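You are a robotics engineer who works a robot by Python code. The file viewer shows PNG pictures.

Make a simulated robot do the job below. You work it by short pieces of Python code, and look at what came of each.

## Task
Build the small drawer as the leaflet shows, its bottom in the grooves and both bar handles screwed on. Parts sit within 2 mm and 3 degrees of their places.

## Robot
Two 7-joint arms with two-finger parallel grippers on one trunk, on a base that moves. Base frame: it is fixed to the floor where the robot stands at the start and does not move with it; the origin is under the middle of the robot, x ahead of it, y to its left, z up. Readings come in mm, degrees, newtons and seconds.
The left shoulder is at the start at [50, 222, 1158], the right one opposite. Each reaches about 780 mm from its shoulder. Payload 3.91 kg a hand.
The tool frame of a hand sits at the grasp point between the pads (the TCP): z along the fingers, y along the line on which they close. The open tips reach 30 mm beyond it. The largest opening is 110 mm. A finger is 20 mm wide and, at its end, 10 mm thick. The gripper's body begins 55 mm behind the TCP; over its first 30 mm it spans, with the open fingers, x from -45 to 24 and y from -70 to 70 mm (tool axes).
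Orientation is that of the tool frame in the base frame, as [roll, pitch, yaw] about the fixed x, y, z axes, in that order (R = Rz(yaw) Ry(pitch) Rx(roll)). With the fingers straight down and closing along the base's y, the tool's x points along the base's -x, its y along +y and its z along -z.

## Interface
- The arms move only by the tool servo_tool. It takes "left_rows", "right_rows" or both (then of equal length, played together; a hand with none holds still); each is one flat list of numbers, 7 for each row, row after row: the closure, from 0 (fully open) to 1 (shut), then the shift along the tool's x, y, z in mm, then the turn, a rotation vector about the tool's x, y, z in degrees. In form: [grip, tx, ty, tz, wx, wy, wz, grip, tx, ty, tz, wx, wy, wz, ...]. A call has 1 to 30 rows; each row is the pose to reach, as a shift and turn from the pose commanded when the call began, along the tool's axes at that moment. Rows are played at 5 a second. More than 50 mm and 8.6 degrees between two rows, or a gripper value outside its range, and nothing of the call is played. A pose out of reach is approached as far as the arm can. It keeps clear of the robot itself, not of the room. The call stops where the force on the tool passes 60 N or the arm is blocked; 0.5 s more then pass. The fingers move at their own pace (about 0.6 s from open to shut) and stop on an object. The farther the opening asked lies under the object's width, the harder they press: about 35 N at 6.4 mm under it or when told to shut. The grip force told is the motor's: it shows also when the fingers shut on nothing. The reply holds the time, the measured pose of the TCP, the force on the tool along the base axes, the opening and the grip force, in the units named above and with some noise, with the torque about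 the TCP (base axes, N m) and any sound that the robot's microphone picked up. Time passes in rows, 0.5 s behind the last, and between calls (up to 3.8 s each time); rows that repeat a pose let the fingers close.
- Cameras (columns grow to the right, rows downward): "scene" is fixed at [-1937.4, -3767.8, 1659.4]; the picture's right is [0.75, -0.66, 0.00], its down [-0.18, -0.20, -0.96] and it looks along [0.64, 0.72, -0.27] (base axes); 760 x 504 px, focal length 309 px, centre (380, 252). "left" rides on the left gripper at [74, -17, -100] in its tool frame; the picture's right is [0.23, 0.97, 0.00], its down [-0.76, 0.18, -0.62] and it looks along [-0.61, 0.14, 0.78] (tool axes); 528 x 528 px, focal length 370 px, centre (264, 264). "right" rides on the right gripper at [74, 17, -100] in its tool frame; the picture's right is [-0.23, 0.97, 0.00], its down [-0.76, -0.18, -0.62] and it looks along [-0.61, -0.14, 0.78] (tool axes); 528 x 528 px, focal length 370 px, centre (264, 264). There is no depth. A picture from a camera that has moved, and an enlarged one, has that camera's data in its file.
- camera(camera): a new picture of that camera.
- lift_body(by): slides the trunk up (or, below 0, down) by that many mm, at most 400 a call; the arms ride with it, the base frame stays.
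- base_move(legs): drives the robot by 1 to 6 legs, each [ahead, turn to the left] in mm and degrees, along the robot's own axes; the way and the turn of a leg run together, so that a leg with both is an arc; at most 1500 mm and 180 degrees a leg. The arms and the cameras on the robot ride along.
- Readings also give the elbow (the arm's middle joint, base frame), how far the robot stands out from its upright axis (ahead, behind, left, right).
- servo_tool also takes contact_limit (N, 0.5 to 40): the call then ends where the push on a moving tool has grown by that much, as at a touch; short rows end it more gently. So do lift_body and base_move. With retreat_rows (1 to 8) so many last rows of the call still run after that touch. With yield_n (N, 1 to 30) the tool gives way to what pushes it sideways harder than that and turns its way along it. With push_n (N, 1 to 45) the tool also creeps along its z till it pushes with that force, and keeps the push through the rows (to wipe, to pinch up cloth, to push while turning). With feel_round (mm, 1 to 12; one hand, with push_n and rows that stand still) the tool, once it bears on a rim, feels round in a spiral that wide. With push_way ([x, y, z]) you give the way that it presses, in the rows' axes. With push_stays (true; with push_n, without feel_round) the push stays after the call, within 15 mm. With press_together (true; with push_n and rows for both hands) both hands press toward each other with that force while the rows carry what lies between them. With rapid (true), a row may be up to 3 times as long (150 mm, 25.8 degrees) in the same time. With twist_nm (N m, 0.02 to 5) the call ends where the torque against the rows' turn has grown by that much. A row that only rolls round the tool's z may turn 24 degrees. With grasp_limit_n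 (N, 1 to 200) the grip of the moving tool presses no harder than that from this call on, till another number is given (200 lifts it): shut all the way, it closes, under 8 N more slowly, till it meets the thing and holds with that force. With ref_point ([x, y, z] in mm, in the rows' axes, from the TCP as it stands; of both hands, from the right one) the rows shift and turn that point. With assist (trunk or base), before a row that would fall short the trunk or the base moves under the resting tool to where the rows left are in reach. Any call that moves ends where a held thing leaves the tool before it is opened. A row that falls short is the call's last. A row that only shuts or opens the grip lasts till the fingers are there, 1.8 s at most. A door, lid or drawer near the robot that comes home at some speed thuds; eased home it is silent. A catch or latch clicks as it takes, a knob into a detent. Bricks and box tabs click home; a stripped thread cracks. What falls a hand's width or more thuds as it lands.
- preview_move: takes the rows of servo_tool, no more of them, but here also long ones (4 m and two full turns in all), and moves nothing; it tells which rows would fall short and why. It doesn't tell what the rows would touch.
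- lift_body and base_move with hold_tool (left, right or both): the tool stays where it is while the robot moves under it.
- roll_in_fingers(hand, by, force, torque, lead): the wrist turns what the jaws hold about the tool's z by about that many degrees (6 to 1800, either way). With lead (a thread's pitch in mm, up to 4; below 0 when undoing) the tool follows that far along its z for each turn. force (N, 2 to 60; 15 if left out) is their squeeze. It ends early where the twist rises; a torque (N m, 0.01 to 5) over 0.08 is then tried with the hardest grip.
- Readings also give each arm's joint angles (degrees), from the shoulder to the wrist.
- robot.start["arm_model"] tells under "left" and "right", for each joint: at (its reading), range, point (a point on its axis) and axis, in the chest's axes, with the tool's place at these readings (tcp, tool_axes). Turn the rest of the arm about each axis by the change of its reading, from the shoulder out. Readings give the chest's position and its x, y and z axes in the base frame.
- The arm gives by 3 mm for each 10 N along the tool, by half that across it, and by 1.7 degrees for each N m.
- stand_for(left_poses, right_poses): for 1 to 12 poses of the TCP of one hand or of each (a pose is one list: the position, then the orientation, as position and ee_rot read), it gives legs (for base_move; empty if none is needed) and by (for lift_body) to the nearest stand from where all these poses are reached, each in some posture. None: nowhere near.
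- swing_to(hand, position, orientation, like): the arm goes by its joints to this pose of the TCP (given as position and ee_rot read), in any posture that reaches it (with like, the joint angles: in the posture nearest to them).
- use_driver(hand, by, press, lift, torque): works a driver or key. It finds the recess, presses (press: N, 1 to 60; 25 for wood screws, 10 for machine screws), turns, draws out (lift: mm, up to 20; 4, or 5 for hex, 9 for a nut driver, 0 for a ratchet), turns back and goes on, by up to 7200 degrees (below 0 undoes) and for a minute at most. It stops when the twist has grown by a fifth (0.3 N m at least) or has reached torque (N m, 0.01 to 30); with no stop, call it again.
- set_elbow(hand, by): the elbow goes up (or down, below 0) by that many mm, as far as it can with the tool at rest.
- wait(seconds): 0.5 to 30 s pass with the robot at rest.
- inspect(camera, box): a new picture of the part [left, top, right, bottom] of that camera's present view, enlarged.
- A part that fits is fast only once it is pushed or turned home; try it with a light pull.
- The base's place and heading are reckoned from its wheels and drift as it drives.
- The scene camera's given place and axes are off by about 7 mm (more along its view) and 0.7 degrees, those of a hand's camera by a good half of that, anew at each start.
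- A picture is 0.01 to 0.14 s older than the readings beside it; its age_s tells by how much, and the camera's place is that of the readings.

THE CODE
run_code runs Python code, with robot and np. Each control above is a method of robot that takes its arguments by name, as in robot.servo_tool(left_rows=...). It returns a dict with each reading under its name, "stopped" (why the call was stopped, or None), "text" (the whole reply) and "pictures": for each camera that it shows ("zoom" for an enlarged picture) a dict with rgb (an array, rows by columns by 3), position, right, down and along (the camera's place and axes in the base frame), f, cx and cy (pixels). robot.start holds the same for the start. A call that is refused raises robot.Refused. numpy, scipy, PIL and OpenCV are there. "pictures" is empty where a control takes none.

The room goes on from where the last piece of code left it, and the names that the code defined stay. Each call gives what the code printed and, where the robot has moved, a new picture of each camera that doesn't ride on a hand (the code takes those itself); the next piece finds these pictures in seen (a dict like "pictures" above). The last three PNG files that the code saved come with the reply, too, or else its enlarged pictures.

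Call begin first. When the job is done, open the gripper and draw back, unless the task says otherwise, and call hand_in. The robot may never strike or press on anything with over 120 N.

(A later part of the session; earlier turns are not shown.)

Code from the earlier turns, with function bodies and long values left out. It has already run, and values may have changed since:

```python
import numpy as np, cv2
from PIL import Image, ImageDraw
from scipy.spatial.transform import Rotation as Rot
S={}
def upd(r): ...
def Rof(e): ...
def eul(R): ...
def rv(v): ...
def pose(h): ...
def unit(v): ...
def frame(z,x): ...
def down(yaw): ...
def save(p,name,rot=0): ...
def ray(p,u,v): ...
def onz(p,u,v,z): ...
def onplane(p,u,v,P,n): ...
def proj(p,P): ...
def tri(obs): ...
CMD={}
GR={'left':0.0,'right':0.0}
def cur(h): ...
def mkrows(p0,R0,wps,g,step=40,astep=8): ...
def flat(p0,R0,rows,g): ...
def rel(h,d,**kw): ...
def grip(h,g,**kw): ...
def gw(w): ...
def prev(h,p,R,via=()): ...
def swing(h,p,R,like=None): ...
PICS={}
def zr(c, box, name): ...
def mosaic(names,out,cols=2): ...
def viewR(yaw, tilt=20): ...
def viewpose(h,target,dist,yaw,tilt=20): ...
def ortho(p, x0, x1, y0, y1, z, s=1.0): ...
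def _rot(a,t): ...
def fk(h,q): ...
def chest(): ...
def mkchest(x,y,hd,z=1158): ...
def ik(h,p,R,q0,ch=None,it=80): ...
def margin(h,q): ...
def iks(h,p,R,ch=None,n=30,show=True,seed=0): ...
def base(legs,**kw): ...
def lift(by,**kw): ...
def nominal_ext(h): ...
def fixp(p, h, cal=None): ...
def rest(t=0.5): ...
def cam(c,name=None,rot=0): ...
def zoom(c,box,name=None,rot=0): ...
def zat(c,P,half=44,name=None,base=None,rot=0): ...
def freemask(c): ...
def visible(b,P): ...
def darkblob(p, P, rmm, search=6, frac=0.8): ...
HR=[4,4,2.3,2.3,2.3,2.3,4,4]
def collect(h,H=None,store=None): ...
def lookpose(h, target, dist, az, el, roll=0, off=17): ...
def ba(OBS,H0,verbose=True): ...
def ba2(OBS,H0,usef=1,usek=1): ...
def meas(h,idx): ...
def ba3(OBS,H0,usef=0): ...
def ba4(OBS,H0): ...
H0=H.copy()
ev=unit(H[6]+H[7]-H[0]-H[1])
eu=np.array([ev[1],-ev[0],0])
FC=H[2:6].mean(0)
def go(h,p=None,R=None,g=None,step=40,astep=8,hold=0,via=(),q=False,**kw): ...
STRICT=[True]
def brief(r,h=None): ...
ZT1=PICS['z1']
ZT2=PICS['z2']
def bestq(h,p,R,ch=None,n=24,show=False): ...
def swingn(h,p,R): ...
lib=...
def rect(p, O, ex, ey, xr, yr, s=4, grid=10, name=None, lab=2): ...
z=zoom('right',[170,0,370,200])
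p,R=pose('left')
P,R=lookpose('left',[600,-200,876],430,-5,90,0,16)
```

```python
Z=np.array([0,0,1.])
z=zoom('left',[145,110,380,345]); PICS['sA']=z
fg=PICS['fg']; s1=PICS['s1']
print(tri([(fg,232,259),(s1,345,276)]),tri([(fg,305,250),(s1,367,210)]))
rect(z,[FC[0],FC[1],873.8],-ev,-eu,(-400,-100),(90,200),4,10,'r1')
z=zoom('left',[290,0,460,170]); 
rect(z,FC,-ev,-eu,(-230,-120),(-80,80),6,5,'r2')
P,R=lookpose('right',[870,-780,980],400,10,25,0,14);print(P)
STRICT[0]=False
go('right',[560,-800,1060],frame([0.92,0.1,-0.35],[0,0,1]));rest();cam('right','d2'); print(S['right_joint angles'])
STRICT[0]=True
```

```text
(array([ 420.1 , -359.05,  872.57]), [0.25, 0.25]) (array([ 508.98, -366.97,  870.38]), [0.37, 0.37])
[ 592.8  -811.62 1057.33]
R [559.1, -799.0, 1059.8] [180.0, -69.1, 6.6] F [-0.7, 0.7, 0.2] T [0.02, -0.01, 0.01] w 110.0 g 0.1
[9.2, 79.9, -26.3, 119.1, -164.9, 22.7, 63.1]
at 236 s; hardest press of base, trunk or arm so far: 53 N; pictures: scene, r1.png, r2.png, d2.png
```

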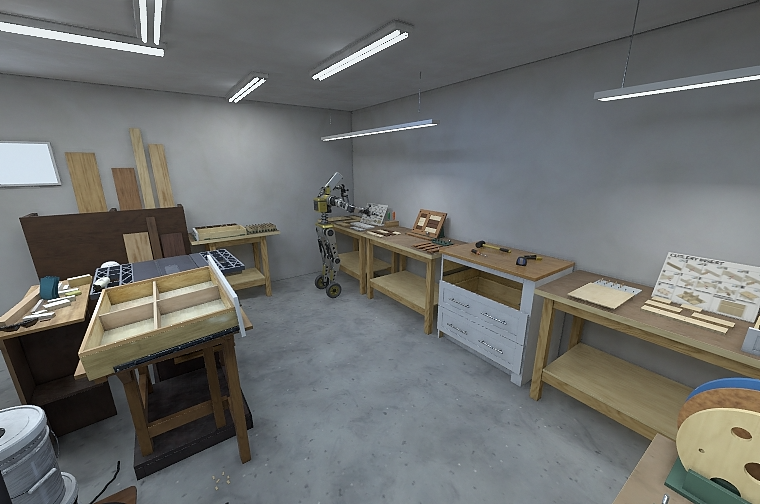

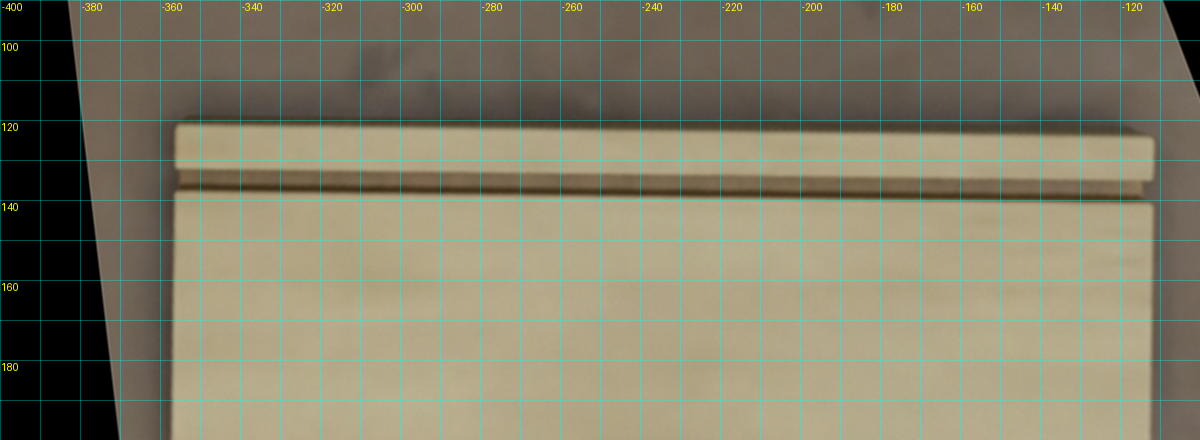

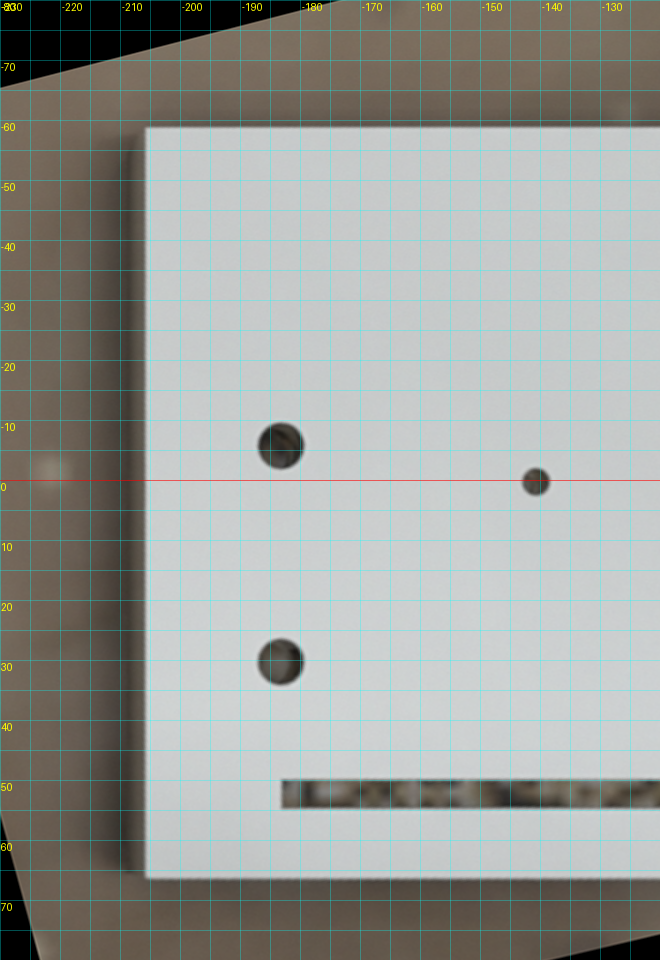

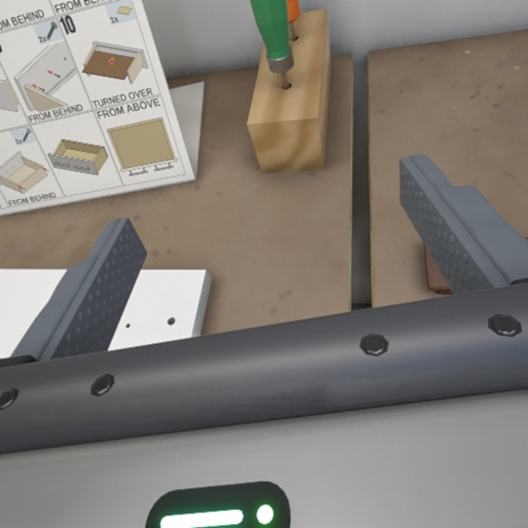

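```python
tz=PICS['tr2z'];d1=PICS['d1'];d2=PICS['d2']
print('dowel tops')
for a,b in [((ZT2,439,90),(tz,257,398)),((ZT2,248,133),(tz,278,279)),((ZT2,66,178),(tz,297,175)),((ZT1,401,35),(tz,314,83))]: print(tri([a,b]))
print('screws')
for a,b in [((ZT2,457,279),(tz,115,386)),((ZT2,271,320),(tz,145,270)),((ZT2,88,367),(tz,174,186)),((ZT1,435,217),(tz,196,97)),((ZT1,276,252),(tz,217,19))]: print(tri([a,b]))
print('tray',tri([(ZT2,503,362),(tz,58,488)]))
print('driver hole',tri([(d1,308,85),(d2,287,86)]),'block',tri([(d1,277,137),(d2,248,123)]),tri([(d1,284,184),(d2,260,171)]))
go('right',[520,-740,1050],down(-5),q=True); print(S['right_joint angles'])
```

```text
dowel tops
(array([ 453.19, -725.61,  888.87]), [0.75, 0.75])
(array([ 457.46, -686.09,  889.02]), [1.16, 1.16])
(array([ 461.42, -646.61,  889.02]), [1.08, 1.08])
(array([ 465.49, -606.53,  888.67]), [1.08, 1.08])
screws
(array([ 415.26, -722.38,  893.98]), [0.85, 0.85])
(array([ 419.21, -682.56,  893.85]), [0.99, 0.99])
(array([ 421.69, -641.97,  886.42]), [0.89, 0.89])
(array([ 425.64, -602.41,  886.78]), [1.02, 1.02])
(array([ 429.72, -562.82,  886.45]), [0.97, 0.97])
tray (array([ 391.33, -739.58,  869.87]), [0.78, 0.78])
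driver hole (array([ 844.04, -789.57,  926.97]), [0.58, 0.58]) block (array([ 796.71, -749.56,  926.99]), [0.47, 0.47]) (array([ 794.22, -747.38,  862.26]), [0.01, 0.01])
[62.1, 51.2, -51.3, 100.9, -104.6, 108.6, 39.5]
at 239 s; hardest press of base, trunk or arm so far: 53 N; pictures: scene
```

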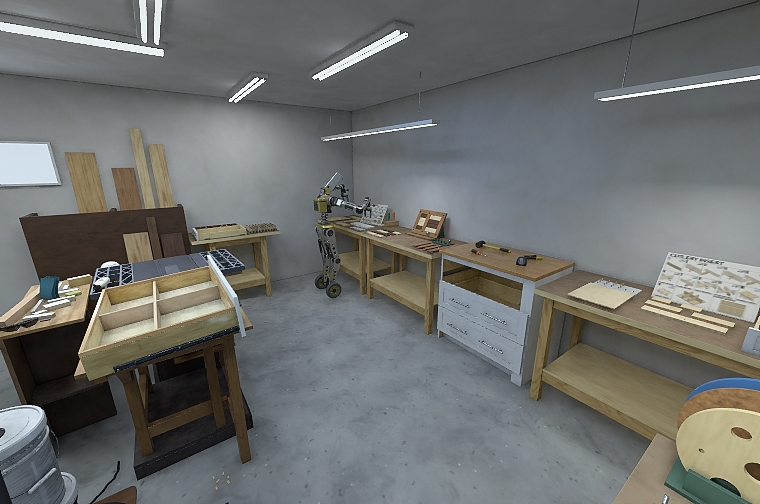

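```python
YAW=-5.73; RD=down(YAW)
DOW=[np.array([453.2,-725.6,889])+ev*40*i for i in range(6)]
def mark(p,pts,name,r=4):
    im=Image.fromarray(np.asarray(p['rgb']).astype(np.uint8));d=ImageDraw.Draw(im)
    for P in pts:
        u,v=proj(p,P);d.line([(u-r,v),(u+r,v)],fill=(255,0,0));d.line([(u,v-r),(u,v+r)],fill=(255,0,0))
    im.save(name+'.png')
go('right',DOW[0]+[0,0,45],RD,g=gw(30),hold=2);rest();print(S['right_joint angles'])
b=cam('right','a'); z=zat('right',DOW[0]-[0,0,5],60)
rect(z,DOW[0],-ev,-eu,(-15,15),(-15,20),20,1,'r1',lab=5)
mark(z,[DOW[0],DOW[0]-[0,0,19]],'z')
```

```text
R [451.4, -724.3, 936.5] [-179.9, 0.4, -5.6] F [-0.5, -0.5, -1.0] T [0.01, -0.02, 0.02] w 30.0 g 0.0
[47.6, 60.6, -60.6, 114.0, -111.0, 90.1, 46.7]
at 241 s; hardest press of base, trunk or arm so far: 53 N; pictures: scene, a.png, r1.png, z.png
```

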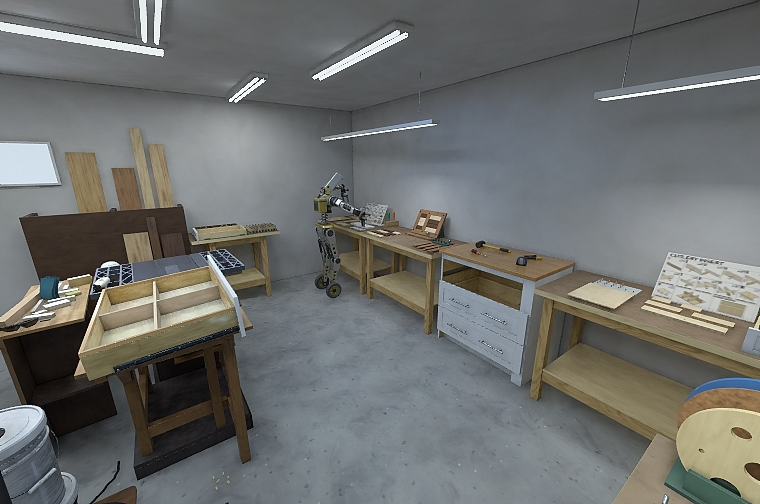

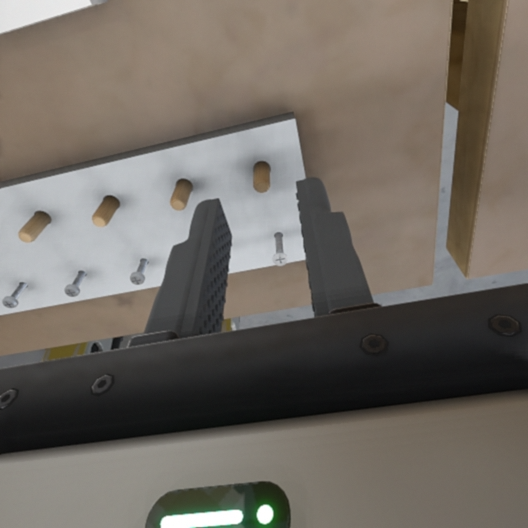

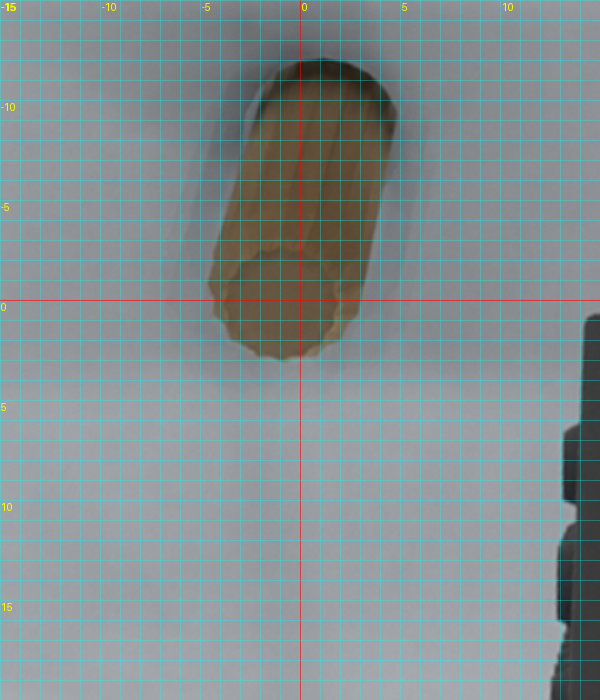

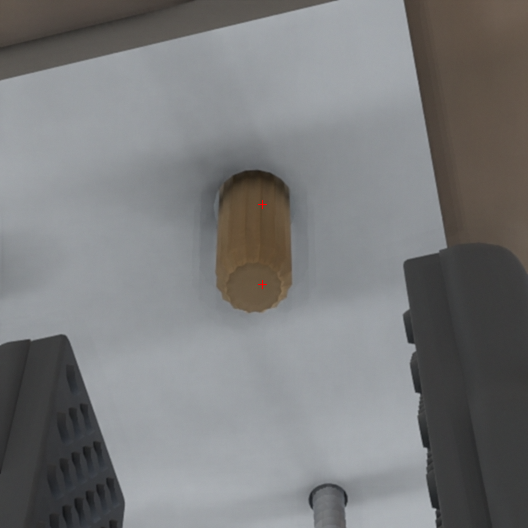

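```python
lib=r'''
def rawrel(h,d,w=(0,0,0),R=None,**kw):
    # one row: shift d (base axes), turn w (base axes, deg)
    R=cur(h)[1] if R is None else R
    return upd(robot.servo_tool(**{h+'_rows':[float(GR[h])]+[float(x) for x in R.T@np.array(d,float)]+[float(x) for x in R.T@np.array(w,float)]},**kw))
def avgpose(h,n=4,amp=1.0):
    # mean of n readings; small steps back along the tool redraw the noise
    p0,R0=cur(h); ps=[];ws=[]
    for i in range(n):
        if i: 
            r=upd(robot.servo_tool(**{h+'_rows':[GR[h],0,0,-amp,0,0,0]*2+[GR[h],0,0,0,0,0,0]*2}))
        rest(); p,R=pose(h); ps.append(p); ws.append(Rot.from_matrix(R@R0.T).as_rotvec())
    ps=np.array(ps)
    return ps.mean(0),Rot.from_rotvec(np.mean(ws,0)).as_matrix()@R0,ps.std(0)
def sync(h,n=4):
    p,R,sd=avgpose(h,n); CMD[h]=(p,R); return p,R
def fine(h,P,R,n=4,rounds=2,tol=0.5,**kw):
    go(h,P,R,q=True,**kw)
    for k in range(rounds):
        p,Rm=sync(h,n); e=p-P; a=np.degrees(Rot.from_matrix(Rm@R.T).magnitude())
        if np.abs(e).max()<tol and a<0.2: break
        go(h,P,R,q=True)
    print('fine',h,'last err',e,'%.2f deg'%a)
'''
open('lib7.py','w').write(lib); exec(lib)
DOW=[d+ev*0.7 for d in DOW]
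fine('right',DOW[0]+[0,0,40],RD)
go('right',DOW[0]+[0,0,18.5],RD,step=10,contact_limit=6)
grip('right',1.0)
rest();b=cam('right','a'); z=zat('right',DOW[0]-[0,0,8],60,name='z')
```

```text
fine right last err [ 0.33 -0.95 -0.4 ] 0.14 deg
R [452.9, -724.2, 907.8] [-179.8, -0.4, -5.7] F [0.5, 0.2, 0.0] T [0.03, -0.03, 0.01] w 30.0 g 0.1
R [452.7, -724.3, 907.9] [-179.8, -0.4, -5.7] F [-0.5, 0.1, 0.4] T [0.0, -0.02, 0.0] w 6.1 g 35.1
at 255 s; hardest press of base, trunk or arm so far: 53 N; pictures: scene, a.png, z.png
```

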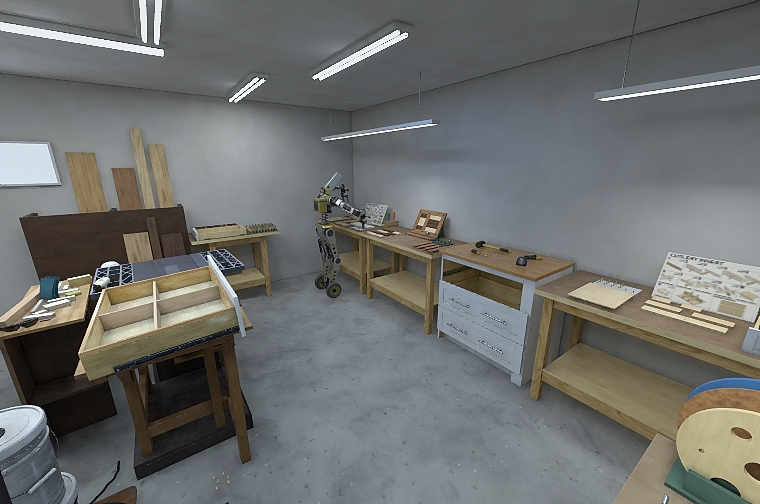

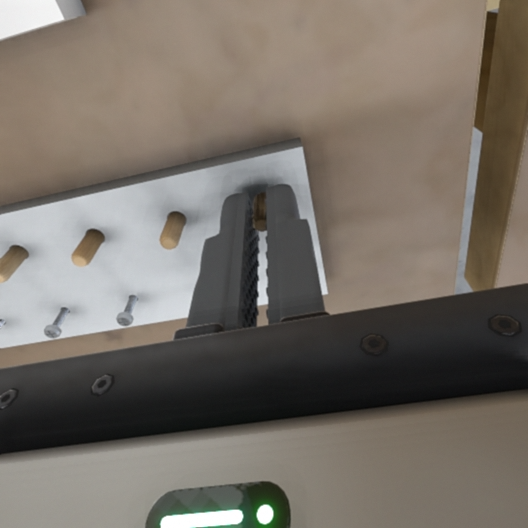

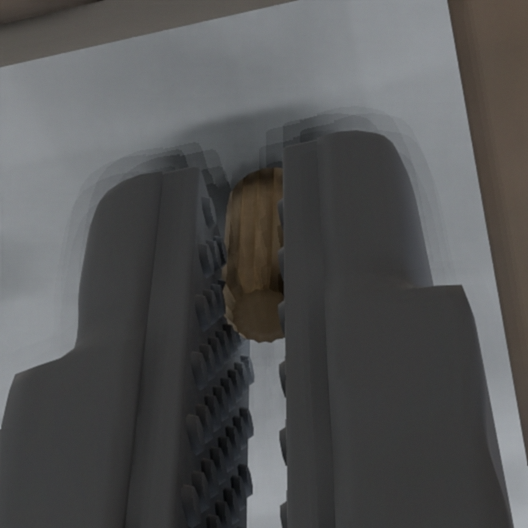

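```python
go('right',DOW[0]+[0,0,60],RD,step=15)
go('right',H0[0]+[0,0,48.5+25],RD,q=True)
fine('right',H0[0]+[0,0,48.5+4],RD)
P,R=lookpose('left',H0[0]+[0,0,10],330,-95,33,0,10);print(P)
go('left',P,R,q=True);rest();print(S['left_joint angles'])
b=cam('left','a'); z=zat('left',H0[0]+[0,0,12],44); p,Rr=pose('right')
rect(z,H0[0],eu*-1,-Z,(-20,20),(-40,10),12,2,'r1',lab=5)
z=zat('right',H0[0]+[0,0,5],44); mark(z,[H0[0],p+Rr[:,2]*48.5],'z')
```

```text
R [450.2, -724.3, 948.3] [-179.9, -0.3, -5.6] F [0.3, 0.2, 0.1] T [-0.01, 0.0, -0.02] w 6.1 g 34.8
fine right last err [-0.49 -0.79  0.88] 0.38 deg
[ 611.25 -458.89  959.28]
[55.3, 30.6, -73.1, 73.2, -49.3, 47.0, -82.5]
at 272 s; hardest press of base, trunk or arm so far: 53 N; pictures: scene, a.png, r1.png, z.png
```

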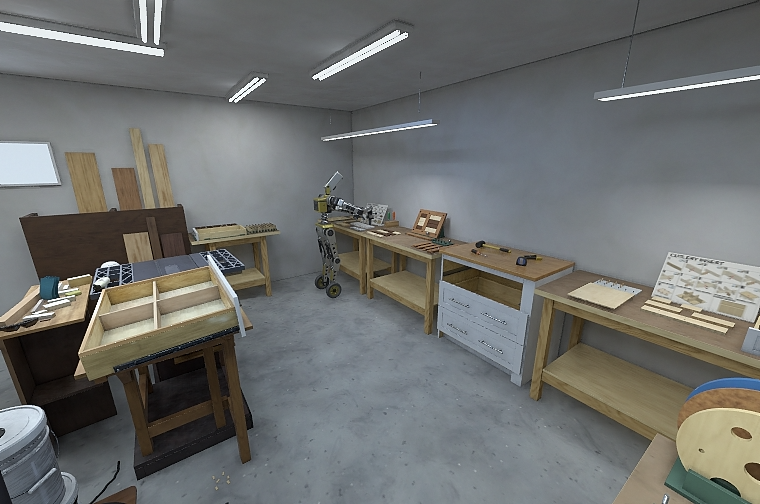

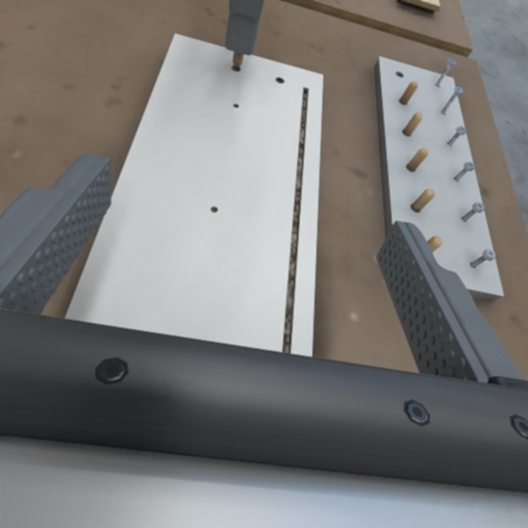

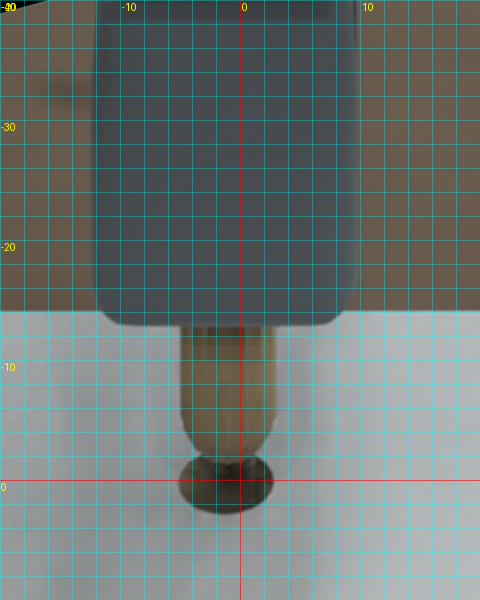

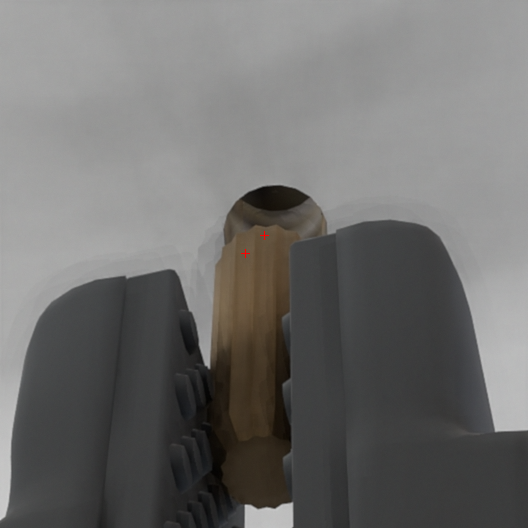

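```python
hole=onz(z,276,237,H0[0][2]); tip=onplane(z,256,255,hole,eu); print(hole-H0[0],tip-hole,(tip-hole)@ev)
rel('right',-ev*((tip-hole)@ev),q=True)
for k in range(3):
    r=rel('right',[0,0,-3],step=1.5,contact_limit=8,hold=2)
    if r['stopped']: break
z=zat('left',H0[0]+[0,0,12],44)
rect(z,H0[0],eu*-1,-Z,(-20,20),(-40,10),12,2,'r1',lab=5)
```

```text
[-0.39 -0.83  0.  ] [0.16 1.56 2.27] 1.5722409982130197
R [610.2, -674.0, 927.1] [179.8, 0.1, -5.6] F [0.2, -0.2, 0.6] T [-0.02, 0.0, -0.01] w 6.1 g 35.0
R [609.8, -673.2, 922.0] [179.9, 0.1, -5.6] F [0.7, 0.5, -0.1] T [0.08, -0.03, 0.0] w 6.1 g 35.4
R [610.0, -673.4, 922.3] [180.0, -0.1, -5.6] F [1.0, 1.6, 6.2] T [0.11, -0.04, -0.04] w 6.1 g 34.8
at 276 s; hardest press of base, trunk or arm so far: 53 N; pictures: scene, r1.png
```

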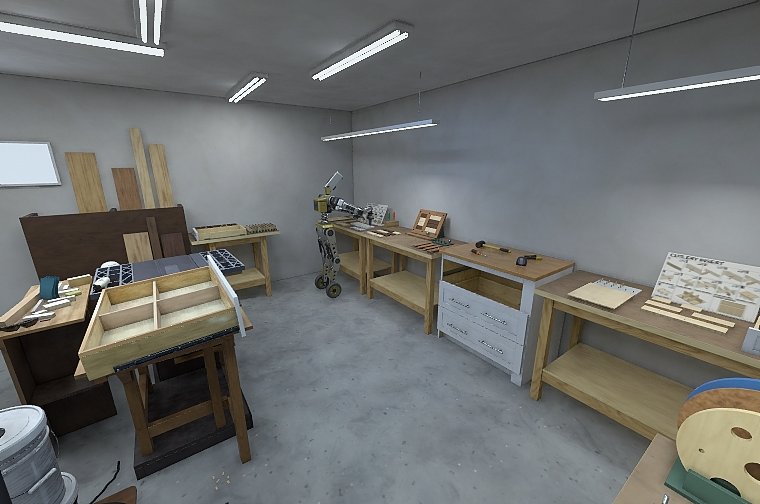

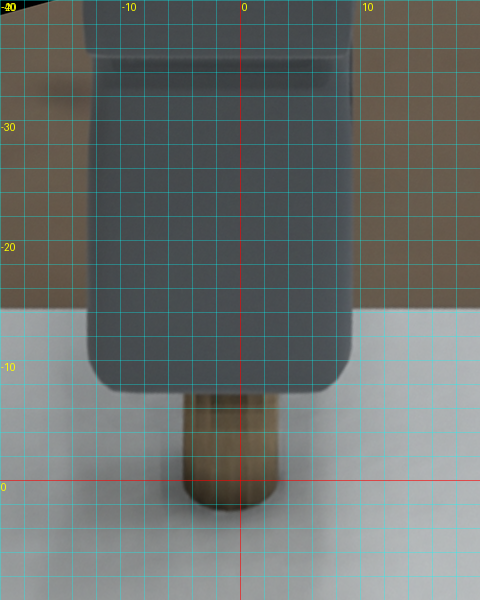

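```python
def press(h,d,n,fmax=30,show=True,step=2.0):
    d=unit(d);log=[]
    p00=pose(h)[0]
    for k in range(n):
        R=pose(h)[1]
        r=upd(robot.servo_tool(**{h+'_rows':([GR[h]]+list(map(float,R.T@d*step))+[0,0,0])*3}))
        if h in CMD: CMD[h]=(CMD[h][0]+d*step,CMD[h][1])
        p=np.array(r[h+'_position']);F=np.array(r[h+'_force'])
        if show: print('  %2d'%k,p,'adv %.1f'%((p-p00)@d),'F',F,'T',r[h+'_torque'],'w',r[h+'_gripper_width'],[l for l in r['text'].split('\n') if 'sound' in l or 'click' in l or 'heard' in l or 'stopped' in l])
        log.append(((p-p00)@d,-F@d))
        if r['stopped']: CMD.pop(h,None);break
        if -F@d>fmax: break
    return log
press('right',-Z,10,fmax=30)
z=zat('left',H0[0]+[0,0,12],44)
rect(z,H0[0],eu*-1,-Z,(-20,20),(-40,10),12,2,'r1',lab=5)
z=zat('right',H0[0]+[0,0,5],44,name='z')
```

```text
0 [ 609.7 -673.1  923.1] adv -0.8 F [0.  1.7 8.5] T [0.07, 0.01, -0.01] w 6.1 []
   1 [ 610.3 -674.6  922. ] adv 0.3 F [-1.2  0.7  9. ] T [0.04, 0.05, 0.0] w 6.1 []
   2 [ 610.2 -674.3  921. ] adv 1.3 F [-0.4  1.  12. ] T [0.05, 0.06, 0.0] w 6.1 []
   3 [ 609.1 -674.1  918.6] adv 3.7 F [-4.4 -1.3 14.9] T [0.0, 0.08, -0.04] w 6.1 []
   4 [ 609.  -674.1  918.2] adv 4.1 F [-0.7 -0.4 15. ] T [-0.02, 0.09, 0.04] w 6.1 []
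   5 [ 609.9 -673.2  918.2] adv 4.1 F [-0.8 -0.6 17.4] T [-0.01, 0.05, 0.04] w 6.1 []
   6 [ 610.2 -673.5  917.1] adv 5.2 F [-1.8 -1.3 19.1] T [0.02, 0.04, -0.03] w 6.1 []
   7 [ 609.3 -675.6  914.4] adv 7.9 F [-3.8 -0.2 20.1] T [0.02, 0.1, 0.03] w 6.1 []
   8 [ 609.5 -674.7  914.2] adv 8.1 F [-2.8  0.4 21.4] T [0.02, 0.11, 0.0] w 6.1 []
   9 [ 610.5 -675.   912.4] adv 9.9 F [-0.2 -0.9 20.9] T [0.01, 0.06, 0.01] w 6.1 []
at 283 s; hardest press of base, trunk or arm so far: 53 N; pictures: scene, r1.png, z.png
```

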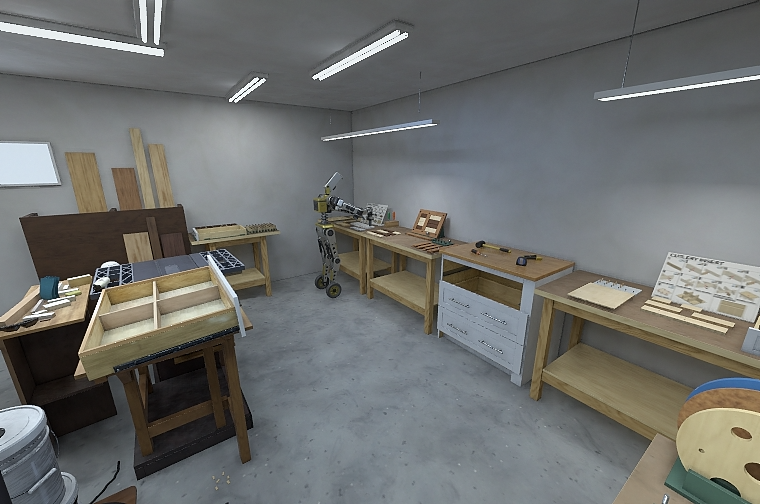

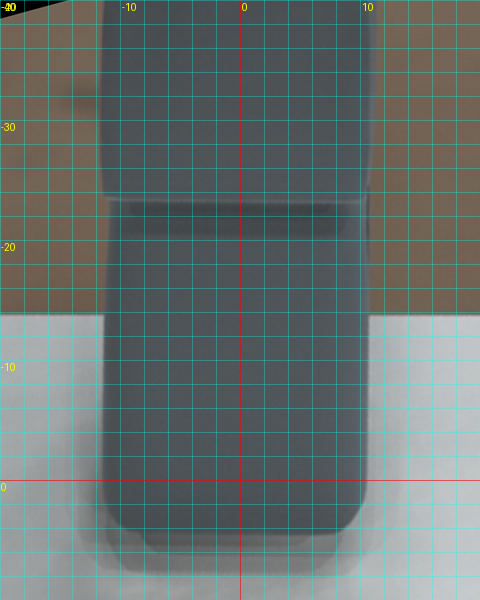

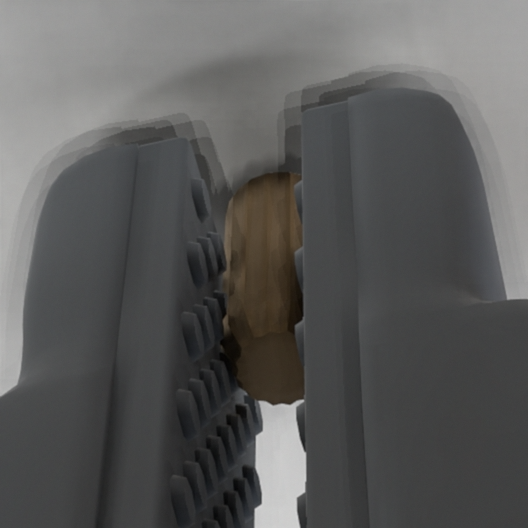

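```python
rel('right',[0,0,5],q=True); CMD.pop('right',None)
grip('right',gw(24),q=True)
rel('right',[0,0,35],q=True)
def dheight(h,Hh,name='r1',ex=None):
    z=zat(h,Hh+[0,0,12],44)
    rect(z,Hh,-eu if ex is None else ex,-Z*-1*-1,(-15,15),(-30,10),14,1,name,lab=5)
dheight('left',H0[0],'r1')
grip('right',1.0,q=True)
fine('right',H0[0]+[0,0,58],RD,n=3,rounds=1)
r=go('right',H0[0]+[0,0,40],RD,step=3,contact_limit=5)
press('right',-Z,9,fmax=38)
rel('right',[0,0,35],q=True)
dheight('left',H0[0],'r2')
```

```text
fine right last err [-0.43 -0.55  1.09] 0.16 deg
R [610.6, -672.3, 926.6] [180.0, 0.1, -5.6] F [0.3, 0.6, -0.5] T [0.02, 0.0, 0.01] w 0.2 g 25.3
   >> stopped in row 5 (right hand): the force on the tool changed by as much as was asked; the commanded pose now lies on the row's line, as far along as the tool got
   0 [ 610.6 -672.4  926.6] adv 0.0 F [-0.3  0.4  4.1] T [-0.02, 0.01, -0.02] w 0.2 []
   1 [ 610.6 -672.4  926.5] adv 0.1 F [-1.6 -0.5  7.4] T [-0.04, 0.08, 0.0] w 0.2 []
   2 [ 610.5 -672.3  926.5] adv 0.1 F [-3.2 -0.8 12. ] T [-0.04, 0.09, -0.04] w 0.2 []
   3 [ 610.1 -672.3  926.3] adv 0.3 F [-3.5 -0.6 17.2] T [-0.05, 0.07, 0.03] w 0.2 []
   4 [ 610.1 -672.3  926.3] adv 0.3 F [-5.3 -1.  20.4] T [-0.03, 0.12, 0.01] w 0.2 []
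   5 [ 610.1 -672.7  926.1] adv 0.5 F [-5.8 -1.5 21.2] T [-0.07, 0.09, 0.04] w 0.2 []
   6 [ 610.  -672.7  926. ] adv 0.6 F [-5.7 -1.2 26.1] T [-0.09, 0.13, 0.06] w 0.2 []
   7 [ 609.9 -672.7  926. ] adv 0.6 F [-5.6 -0.9 25.8] T [-0.07, 0.09, -0.01] w 0.2 []
   8 [ 609.9 -672.8  925.9] adv 0.7 F [-8.8  0.2 33. ] T [-0.03, 0.18, 0.0] w 0.2 []
at 299 s; hardest press of base, trunk or arm so far: 53 N; pictures: scene, r1.png, r2.png
```

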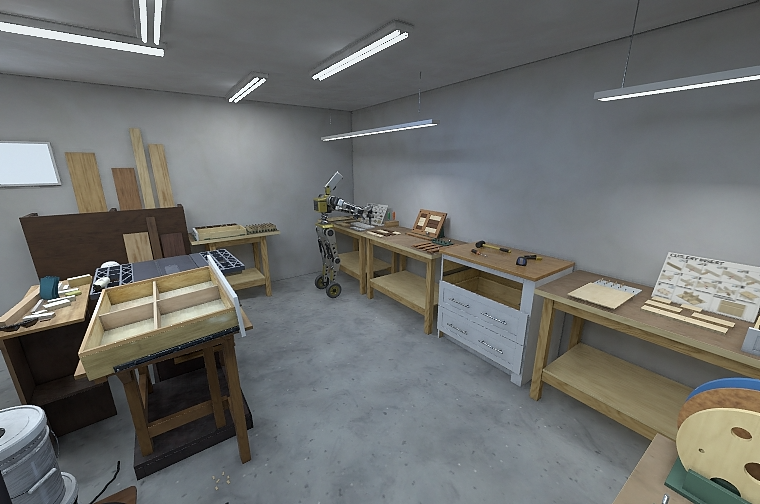

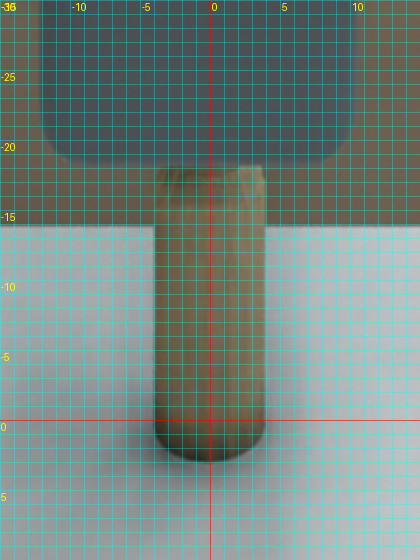

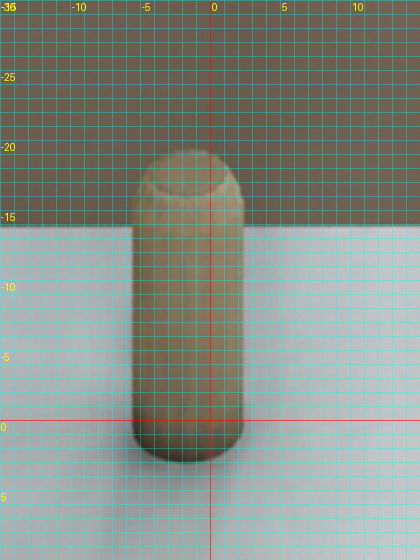

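```python
def pick_dowel(h,D,R):
    go(h,D+[0,0,75],R,g=gw(30),q=True)
    fine(h,D+[0,0,38],R,n=3)
    go(h,D+[0,0,18.5],R,step=10,contact_limit=6,q=True)
    r=grip(h,1.0,q=True); print('held',r[h+'_gripper_width'],r[h+'_force'])
    go(h,D+[0,0,70],R,step=15,q=True)
def hover_dowel(h,Hh,R,other):
    go(h,Hh+[0,0,48.5+32],R,q=True)
    fine(h,Hh+[0,0,48.5+4],R)
    rest()
    z=zat(other,Hh+[0,0,10],44); o=z['position']; ex=unit(np.cross(Hh-o,Z))
    rect(z,Hh,ex,-Z,(-12,12),(-16,8),20,1,'t/r1',lab=5)
    z=zat(h,Hh+[0,0,5],44); o=z['position']; ex2=unit(np.cross(Hh-o,Z))
    rect(z,Hh,ex2,-Z,(-12,12),(-24,24),20,1,'t/r2',lab=5)
    mosaic(['t/r1','t/r2'],'m1'); print('picture right axes',ex,ex2)
    return ex,ex2
pick_dowel('right',DOW[1],RD)
ex,ex2=hover_dowel('right',H0[1],RD,'left')
```

```text
fine right last err [ 0.   -0.76 -1.53] 0.43 deg
held 6.4 [-0.6, -0.5, 0.1]
fine right last err [ 0.96 -0.73 -0.95] 0.63 deg
picture right axes [-0.98  0.19  0.  ] [ 0.33  0.94 -0.  ]
at 325 s; hardest press of base, trunk or arm so far: 53 N; pictures: scene, r1.png, r2.png, m1.png
```

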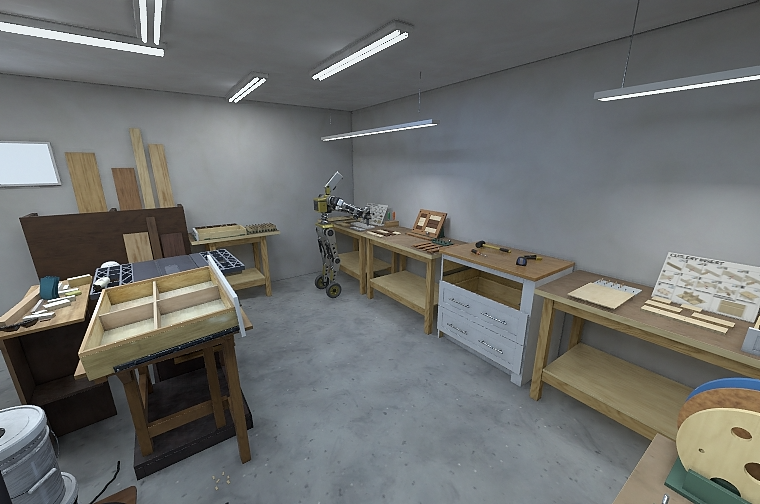

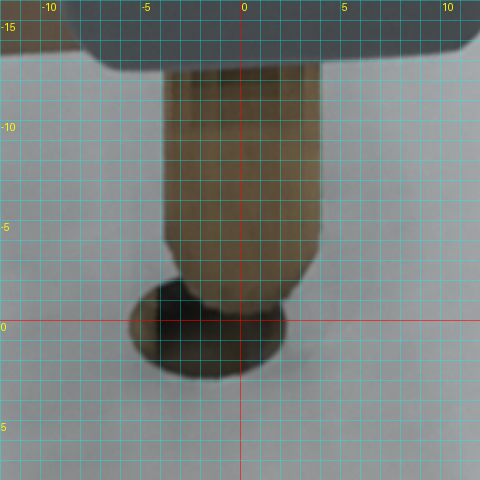

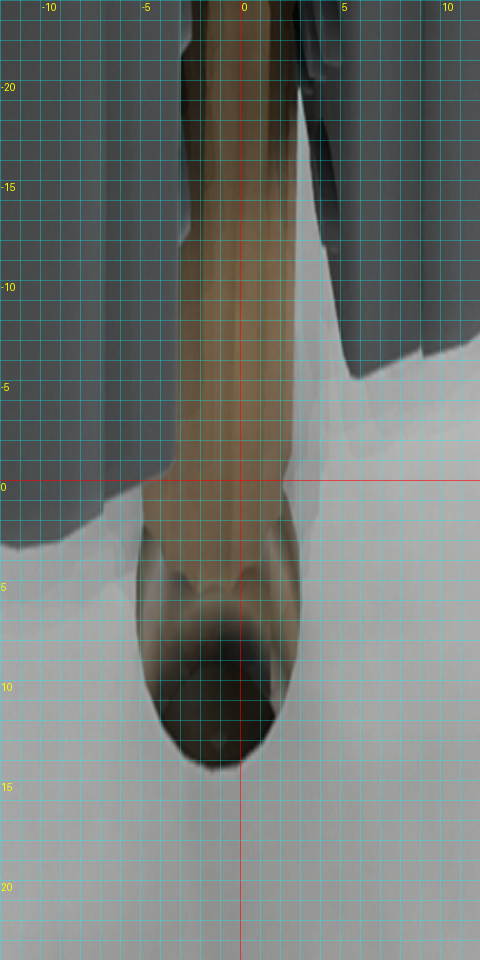

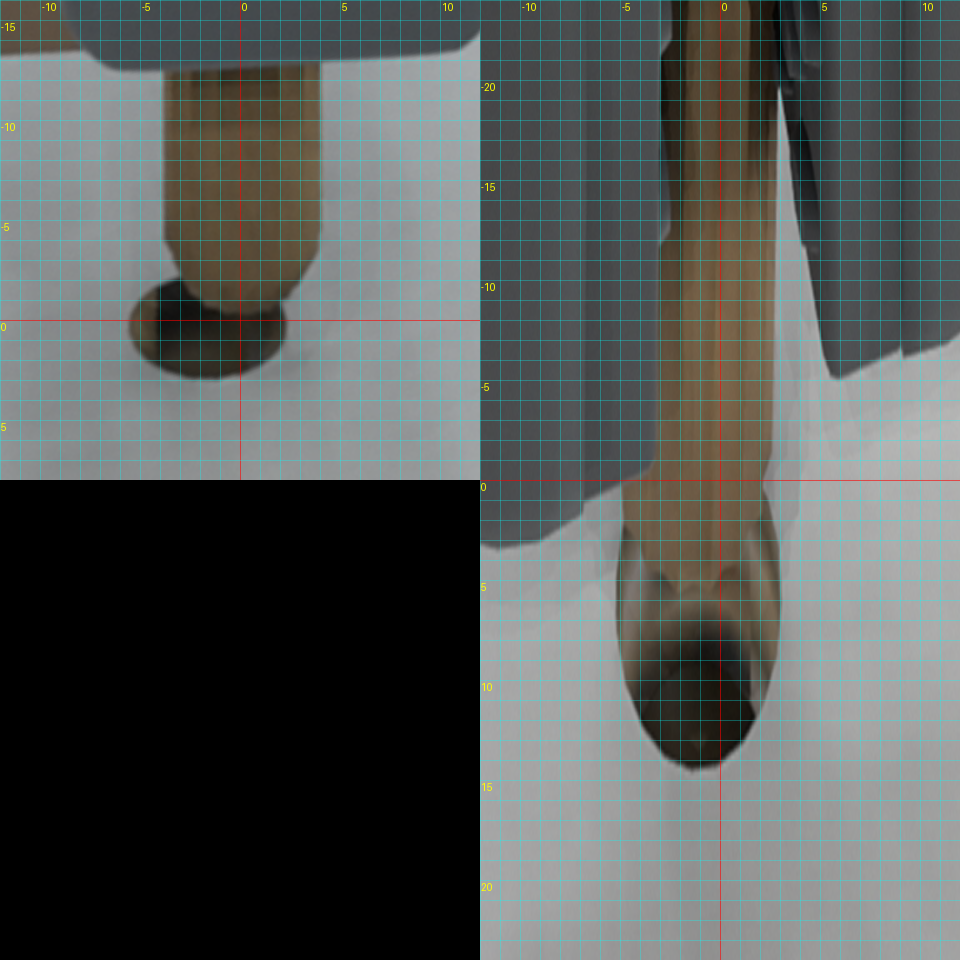

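```python
lib=r'''
def rect(p,O,ex,ey,xr,yr,s=4,grid=10,name=None,lab=2,pts=(),gain=1.0):
    O,ex,ey=[np.array(a,float) for a in (O,ex,ey)]
    W=int((xr[1]-xr[0])*s);Hh=int((yr[1]-yr[0])*s)
    X=xr[0]+(np.arange(W)+.5)/s;Y=yr[0]+(np.arange(Hh)+.5)/s
    G=O+X[None,:,None]*ex+Y[:,None,None]*ey
    uv=proj(p,G).astype(np.float32)-0.5
    a=cv2.remap(np.asarray(p['rgb']).astype(np.uint8),uv[...,0],uv[...,1],cv2.INTER_CUBIC)
    if gain!=1: a=np.clip(a*gain,0,255).astype(np.uint8)
    im=Image.fromarray(a);d=ImageDraw.Draw(im,'RGBA')
    if grid:
        for k in range(int(np.ceil(xr[0]/grid)),int(xr[1]//grid)+1):
            x=(k*grid-xr[0])*s;d.line([(x,0),(x,Hh)],fill=(255,0,0,150) if k==0 else (0,255,255,110 if k%lab==0 else 50))
            if k%lab==0: d.text((x+2,1),'%g'%(k*grid),fill=(255,255,0,255))
        for k in range(int(np.ceil(yr[0]/grid)),int(yr[1]//grid)+1):
            y=(k*grid-yr[0])*s;d.line([(0,y),(W,y)],fill=(255,0,0,150) if k==0 else (0,255,255,110 if k%lab==0 else 50))
            if k%lab==0: d.text((1,y+1),'%g'%(k*grid),fill=(255,255,0,255))
    if name: im.save(name+'.png')
    return im
def pil(p,pts=(),r=4,gain=1.0):
    im=Image.fromarray(np.clip(np.asarray(p['rgb'])*gain,0,255).astype(np.uint8));d=ImageDraw.Draw(im)
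    for P in pts:
        u,v=proj(p,P);d.line([(u-r,v),(u+r,v)],fill=(255,0,0));d.line([(u,v-r),(u,v+r)],fill=(255,0,0))
    return im
def show(ims,name='m',cols=2):
    ims=[pil(i) if isinstance(i,dict) else i for i in ims]
    rows=[ims[i:i+cols] for i in range(0,len(ims),cols)]
    W=max(sum(i.width for i in r) for r in rows);Hh=sum(max(i.height for i in r) for r in rows)
    M=Image.new('RGB',(W,Hh));y=0
    for r in rows:
        x=0
        for i in r: M.paste(i,(x,y));x+=i.width
        y+=max(i.height for i in r)
    M.save(name+'.png')
def sideview(c,P,xr=(-12,12),yr=(-16,8),s=20,half=44,at=None,grid=1,lab=5,gain=1.0):
    z=zat(c,np.array(P)+[0,0,-(yr[0]+yr[1])/2] if at is None else at,half); ex=unit(np.cross(P-z['position'],[0,0,1.]))
    return rect(z,P,ex,[0,0,-1.],xr,yr,s,grid,lab=lab,gain=gain),ex
'''
open('lib8.py','w').write(lib); exec(lib)
def hover_dowel(h,Hh,R,other):
    go(h,Hh+[0,0,48.5+32],R,q=True)
    fine(h,Hh+[0,0,48.5+4],R)
    rest()
    a,ex=sideview(other,Hh);b,ex2=sideview(h,Hh,yr=(-10,16))
    show([a,b]); print('picture right axes',ex,ex2)
    return ex,ex2
def corr(h,ex,a,ex2,b):
    # shift so that the held thing moves by a along ex and by b along ex2 (horizontal)
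    d=np.linalg.solve(np.array([ex[:2],ex2[:2]]),[a,b]); print('shift',d); rel(h,[d[0],d[1],0],q=True); return np.r_[d,0]
def insert_dowel(h,Hh):
    log=press(h,-Z,4,fmax=9,step=2.5)
    zt=pose(h)[0][2]-48.5-Hh[2]; print('tip depth',-zt)
    if zt>-1.6: print('NOT IN'); return False
    press(h,-Z,8,fmax=19,step=2.5)
    p=pose(h)[0]; print('depth',Hh[2]+48.5-p[2])
    go(h,cur(h)[0],q=True) if False else None
    rawrel(h,[0,0,7]); CMD.pop(h,None)
    grip(h,gw(24),q=True); rel(h,[0,0,28],q=True); return True
def seat_dowel(h,Hh,R):
    grip(h,1.0,q=True)
    go(h,Hh+[0,0,60],R,q=True)
    go(h,Hh+[0,0,44],R,step=3,contact_limit=5)
    press(h,-Z,4,fmax=24,step=3.5)
    print('proud',pose(h)[0][2]-31.5-Hh[2])
    rel(h,[0,0,45],q=True)
d=corr('right',ex,-1.7,ex2,0.1)
H1=H0[1]+d
if insert_dowel('right',H1):
    seat_dowel('right',H1,RD); rest()
    show([sideview('left',H1,yr=(-24,6),s=14)[0],sideview('left',H0[0],yr=(-24,6),s=14)[0]])
```

```text
shift [ 1.64 -0.47]
   0 [ 575.5 -670.6  925.3] adv 4.3 F [-0.2 -0.2 -0.4] T [0.0, 0.0, 0.0] w 6.4 []
   1 [ 574.5 -668.7  925. ] adv 4.6 F [0.  0.1 0. ] T [0.01, 0.03, 0.01] w 6.4 []
   2 [ 575.3 -670.   922.6] adv 7.0 F [ 0.4 -1.   3.9] T [0.07, 0.02, 0.0] w 6.4 []
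   3 [ 575.3 -670.8  920.2] adv 9.4 F [ 1.4 -1.1  3.4] T [0.04, -0.04, -0.02] w 6.4 []
tip depth 5.077684043998943
   0 [ 574.8 -670.2  918.9] adv 1.3 F [-1.3 -0.3  4.9] T [0.01, 0.09, -0.05] w 6.4 []
   1 [ 575.2 -670.4  916.8] adv 3.4 F [-1.5 -0.3  6.2] T [-0.01, 0.08, -0.05] w 6.4 []
   2 [ 575.1 -670.7  914.2] adv 6.0 F [-2.  -0.4  6. ] T [0.02, 0.0, -0.05] w 6.4 []
   3 [ 575.2 -670.7  914.2] adv 6.0 F [-2.2 -1.5 12. ] T [-0.03, 0.11, 0.01] w 6.4 []
   4 [ 574.4 -670.9  913.5] adv 6.7 F [-1.8 -1.1 14.4] T [0.05, 0.1, 0.03] w 6.4 []
   5 [ 575.6 -670.   912. ] adv 8.2 F [-3.1 -2.3 16.6] T [-0.01, 0.14, 0.06] w 6.4 []
   6 [ 575.7 -670.   908.6] adv 11.6 F [-2.6 -1.4 15.2] T [0.02, 0.05, 0.02] w 6.4 []
   7 [ 574.9 -669.2  907.8] adv 12.4 F [-2.1 -1.2 16.5] T [0.05, 0.07, 0.02] w 6.4 []
depth 17.477684043999034
R [576.7, -669.5, 930.2] [179.7, 0.6, -5.7] F [0.5, 0.3, 0.6] T [-0.01, -0.01, 0.01] w 0.0 g 25.4
   >> stopped in row 5 (right hand): the force on the tool changed by as much as was asked; the commanded pose now lies on the row's line, as far along as the tool got
   0 [ 577.1 -669.2  930.1] adv 0.1 F [-0.5  1.   8. ] T [-0.01, 0.04, 0.02] w 0.0 []
   1 [ 577.2 -669.1  930. ] adv 0.2 F [ 1.3 -0.9 12.2] T [0.0, 0.08, -0.02] w 0.0 []
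   2 [ 578.5 -669.4  929.1] adv 1.1 F [-0.8 -2.1 18. ] T [-0.03, 0.16, 0.02] w 0.0 []
   3 [ 576.2 -668.1  926.6] adv 3.6 F [-0.1 -2.3 21.3] T [-0.02, 0.14, 0.0] w 0.0 []
proud 18.322315956001034
at 343 s; hardest press of base, trunk or arm so far: 53 N; pictures: scene, m.png
```

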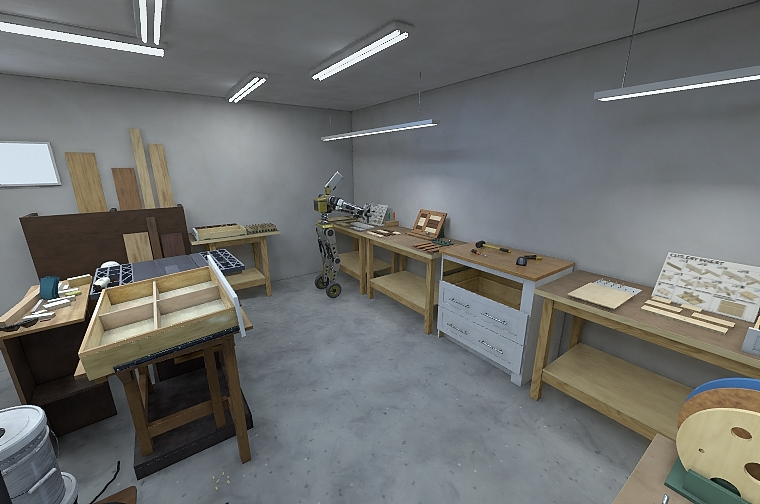

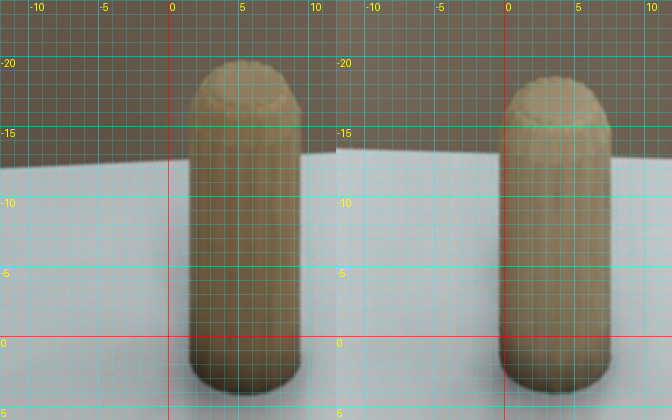

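```python
HF=np.array([[6,-182.5],[-30,-182.5],[0,-140],[0,-44],[0,44],[0,140],[6,182.5],[-30,182.5]],float)
ZF=876.8
def front_fit(h,idx,search=10):
    global H0,eu,ev,FC,YAW,RD
    rest(); b=cam(h); A=[];B=[]
    for i in idx:
        if not visible(b,H0[i]): continue
        z=zat(h,H0[i],base=b); d=darkblob(z,H0[i],HR[i],search=search)
        if d: A.append(HF[i]);B.append(onz(z,d[0],d[1],ZF)[:2])
    A=np.array(A);B=np.array(B)
    a=A-A.mean(0);bb=B-B.mean(0); th=np.arctan2((a[:,0]*bb[:,1]-a[:,1]*bb[:,0]).sum(),(a*bb).sum())
    Rm=rv([0,0,np.degrees(th)]); c=B.mean(0)-Rm[:2,:2]@A.mean(0)
    print(len(A),'holes; centre',c,'yaw %.2f'%np.degrees(th),'res',np.abs(A@Rm[:2,:2].T+c-B).max().round(2))
    return np.r_[c,np.degrees(th)]
def set_front(x):
    global H0,eu,ev,FC,YAW,RD
    Rm=rv([0,0,x[2]]);eu,ev=Rm[:,0],Rm[:,1];FC=np.array([x[0],x[1],ZF]);YAW=x[2];RD=down(YAW)
    H0=FC+HF[:,:1]*eu+HF[:,1:]*ev
print(FC,YAW,S['robot x, y, heading'],S['chest position'])
P,R=lookpose('right',[610,-560,876],330,0,80,0)
go('right',P,R,q=True)
x=front_fit('right',[2,3,4,5]); x2=front_fit('left',[2,3,4,5])
cam('right','a')
```

```text
[ 621.82 -490.95  876.79] -5.73 [107.6, -406.6, -7.2] [106.0, -410.3, 1239.0]
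3 holes; centre [ 620.43 -491.27] yaw -6.22 res 0.06
2 holes; centre [ 620.28 -489.03] yaw -6.36 res 0.17
at 346 s; hardest press of base, trunk or arm so far: 53 N; pictures: scene, a.png
```

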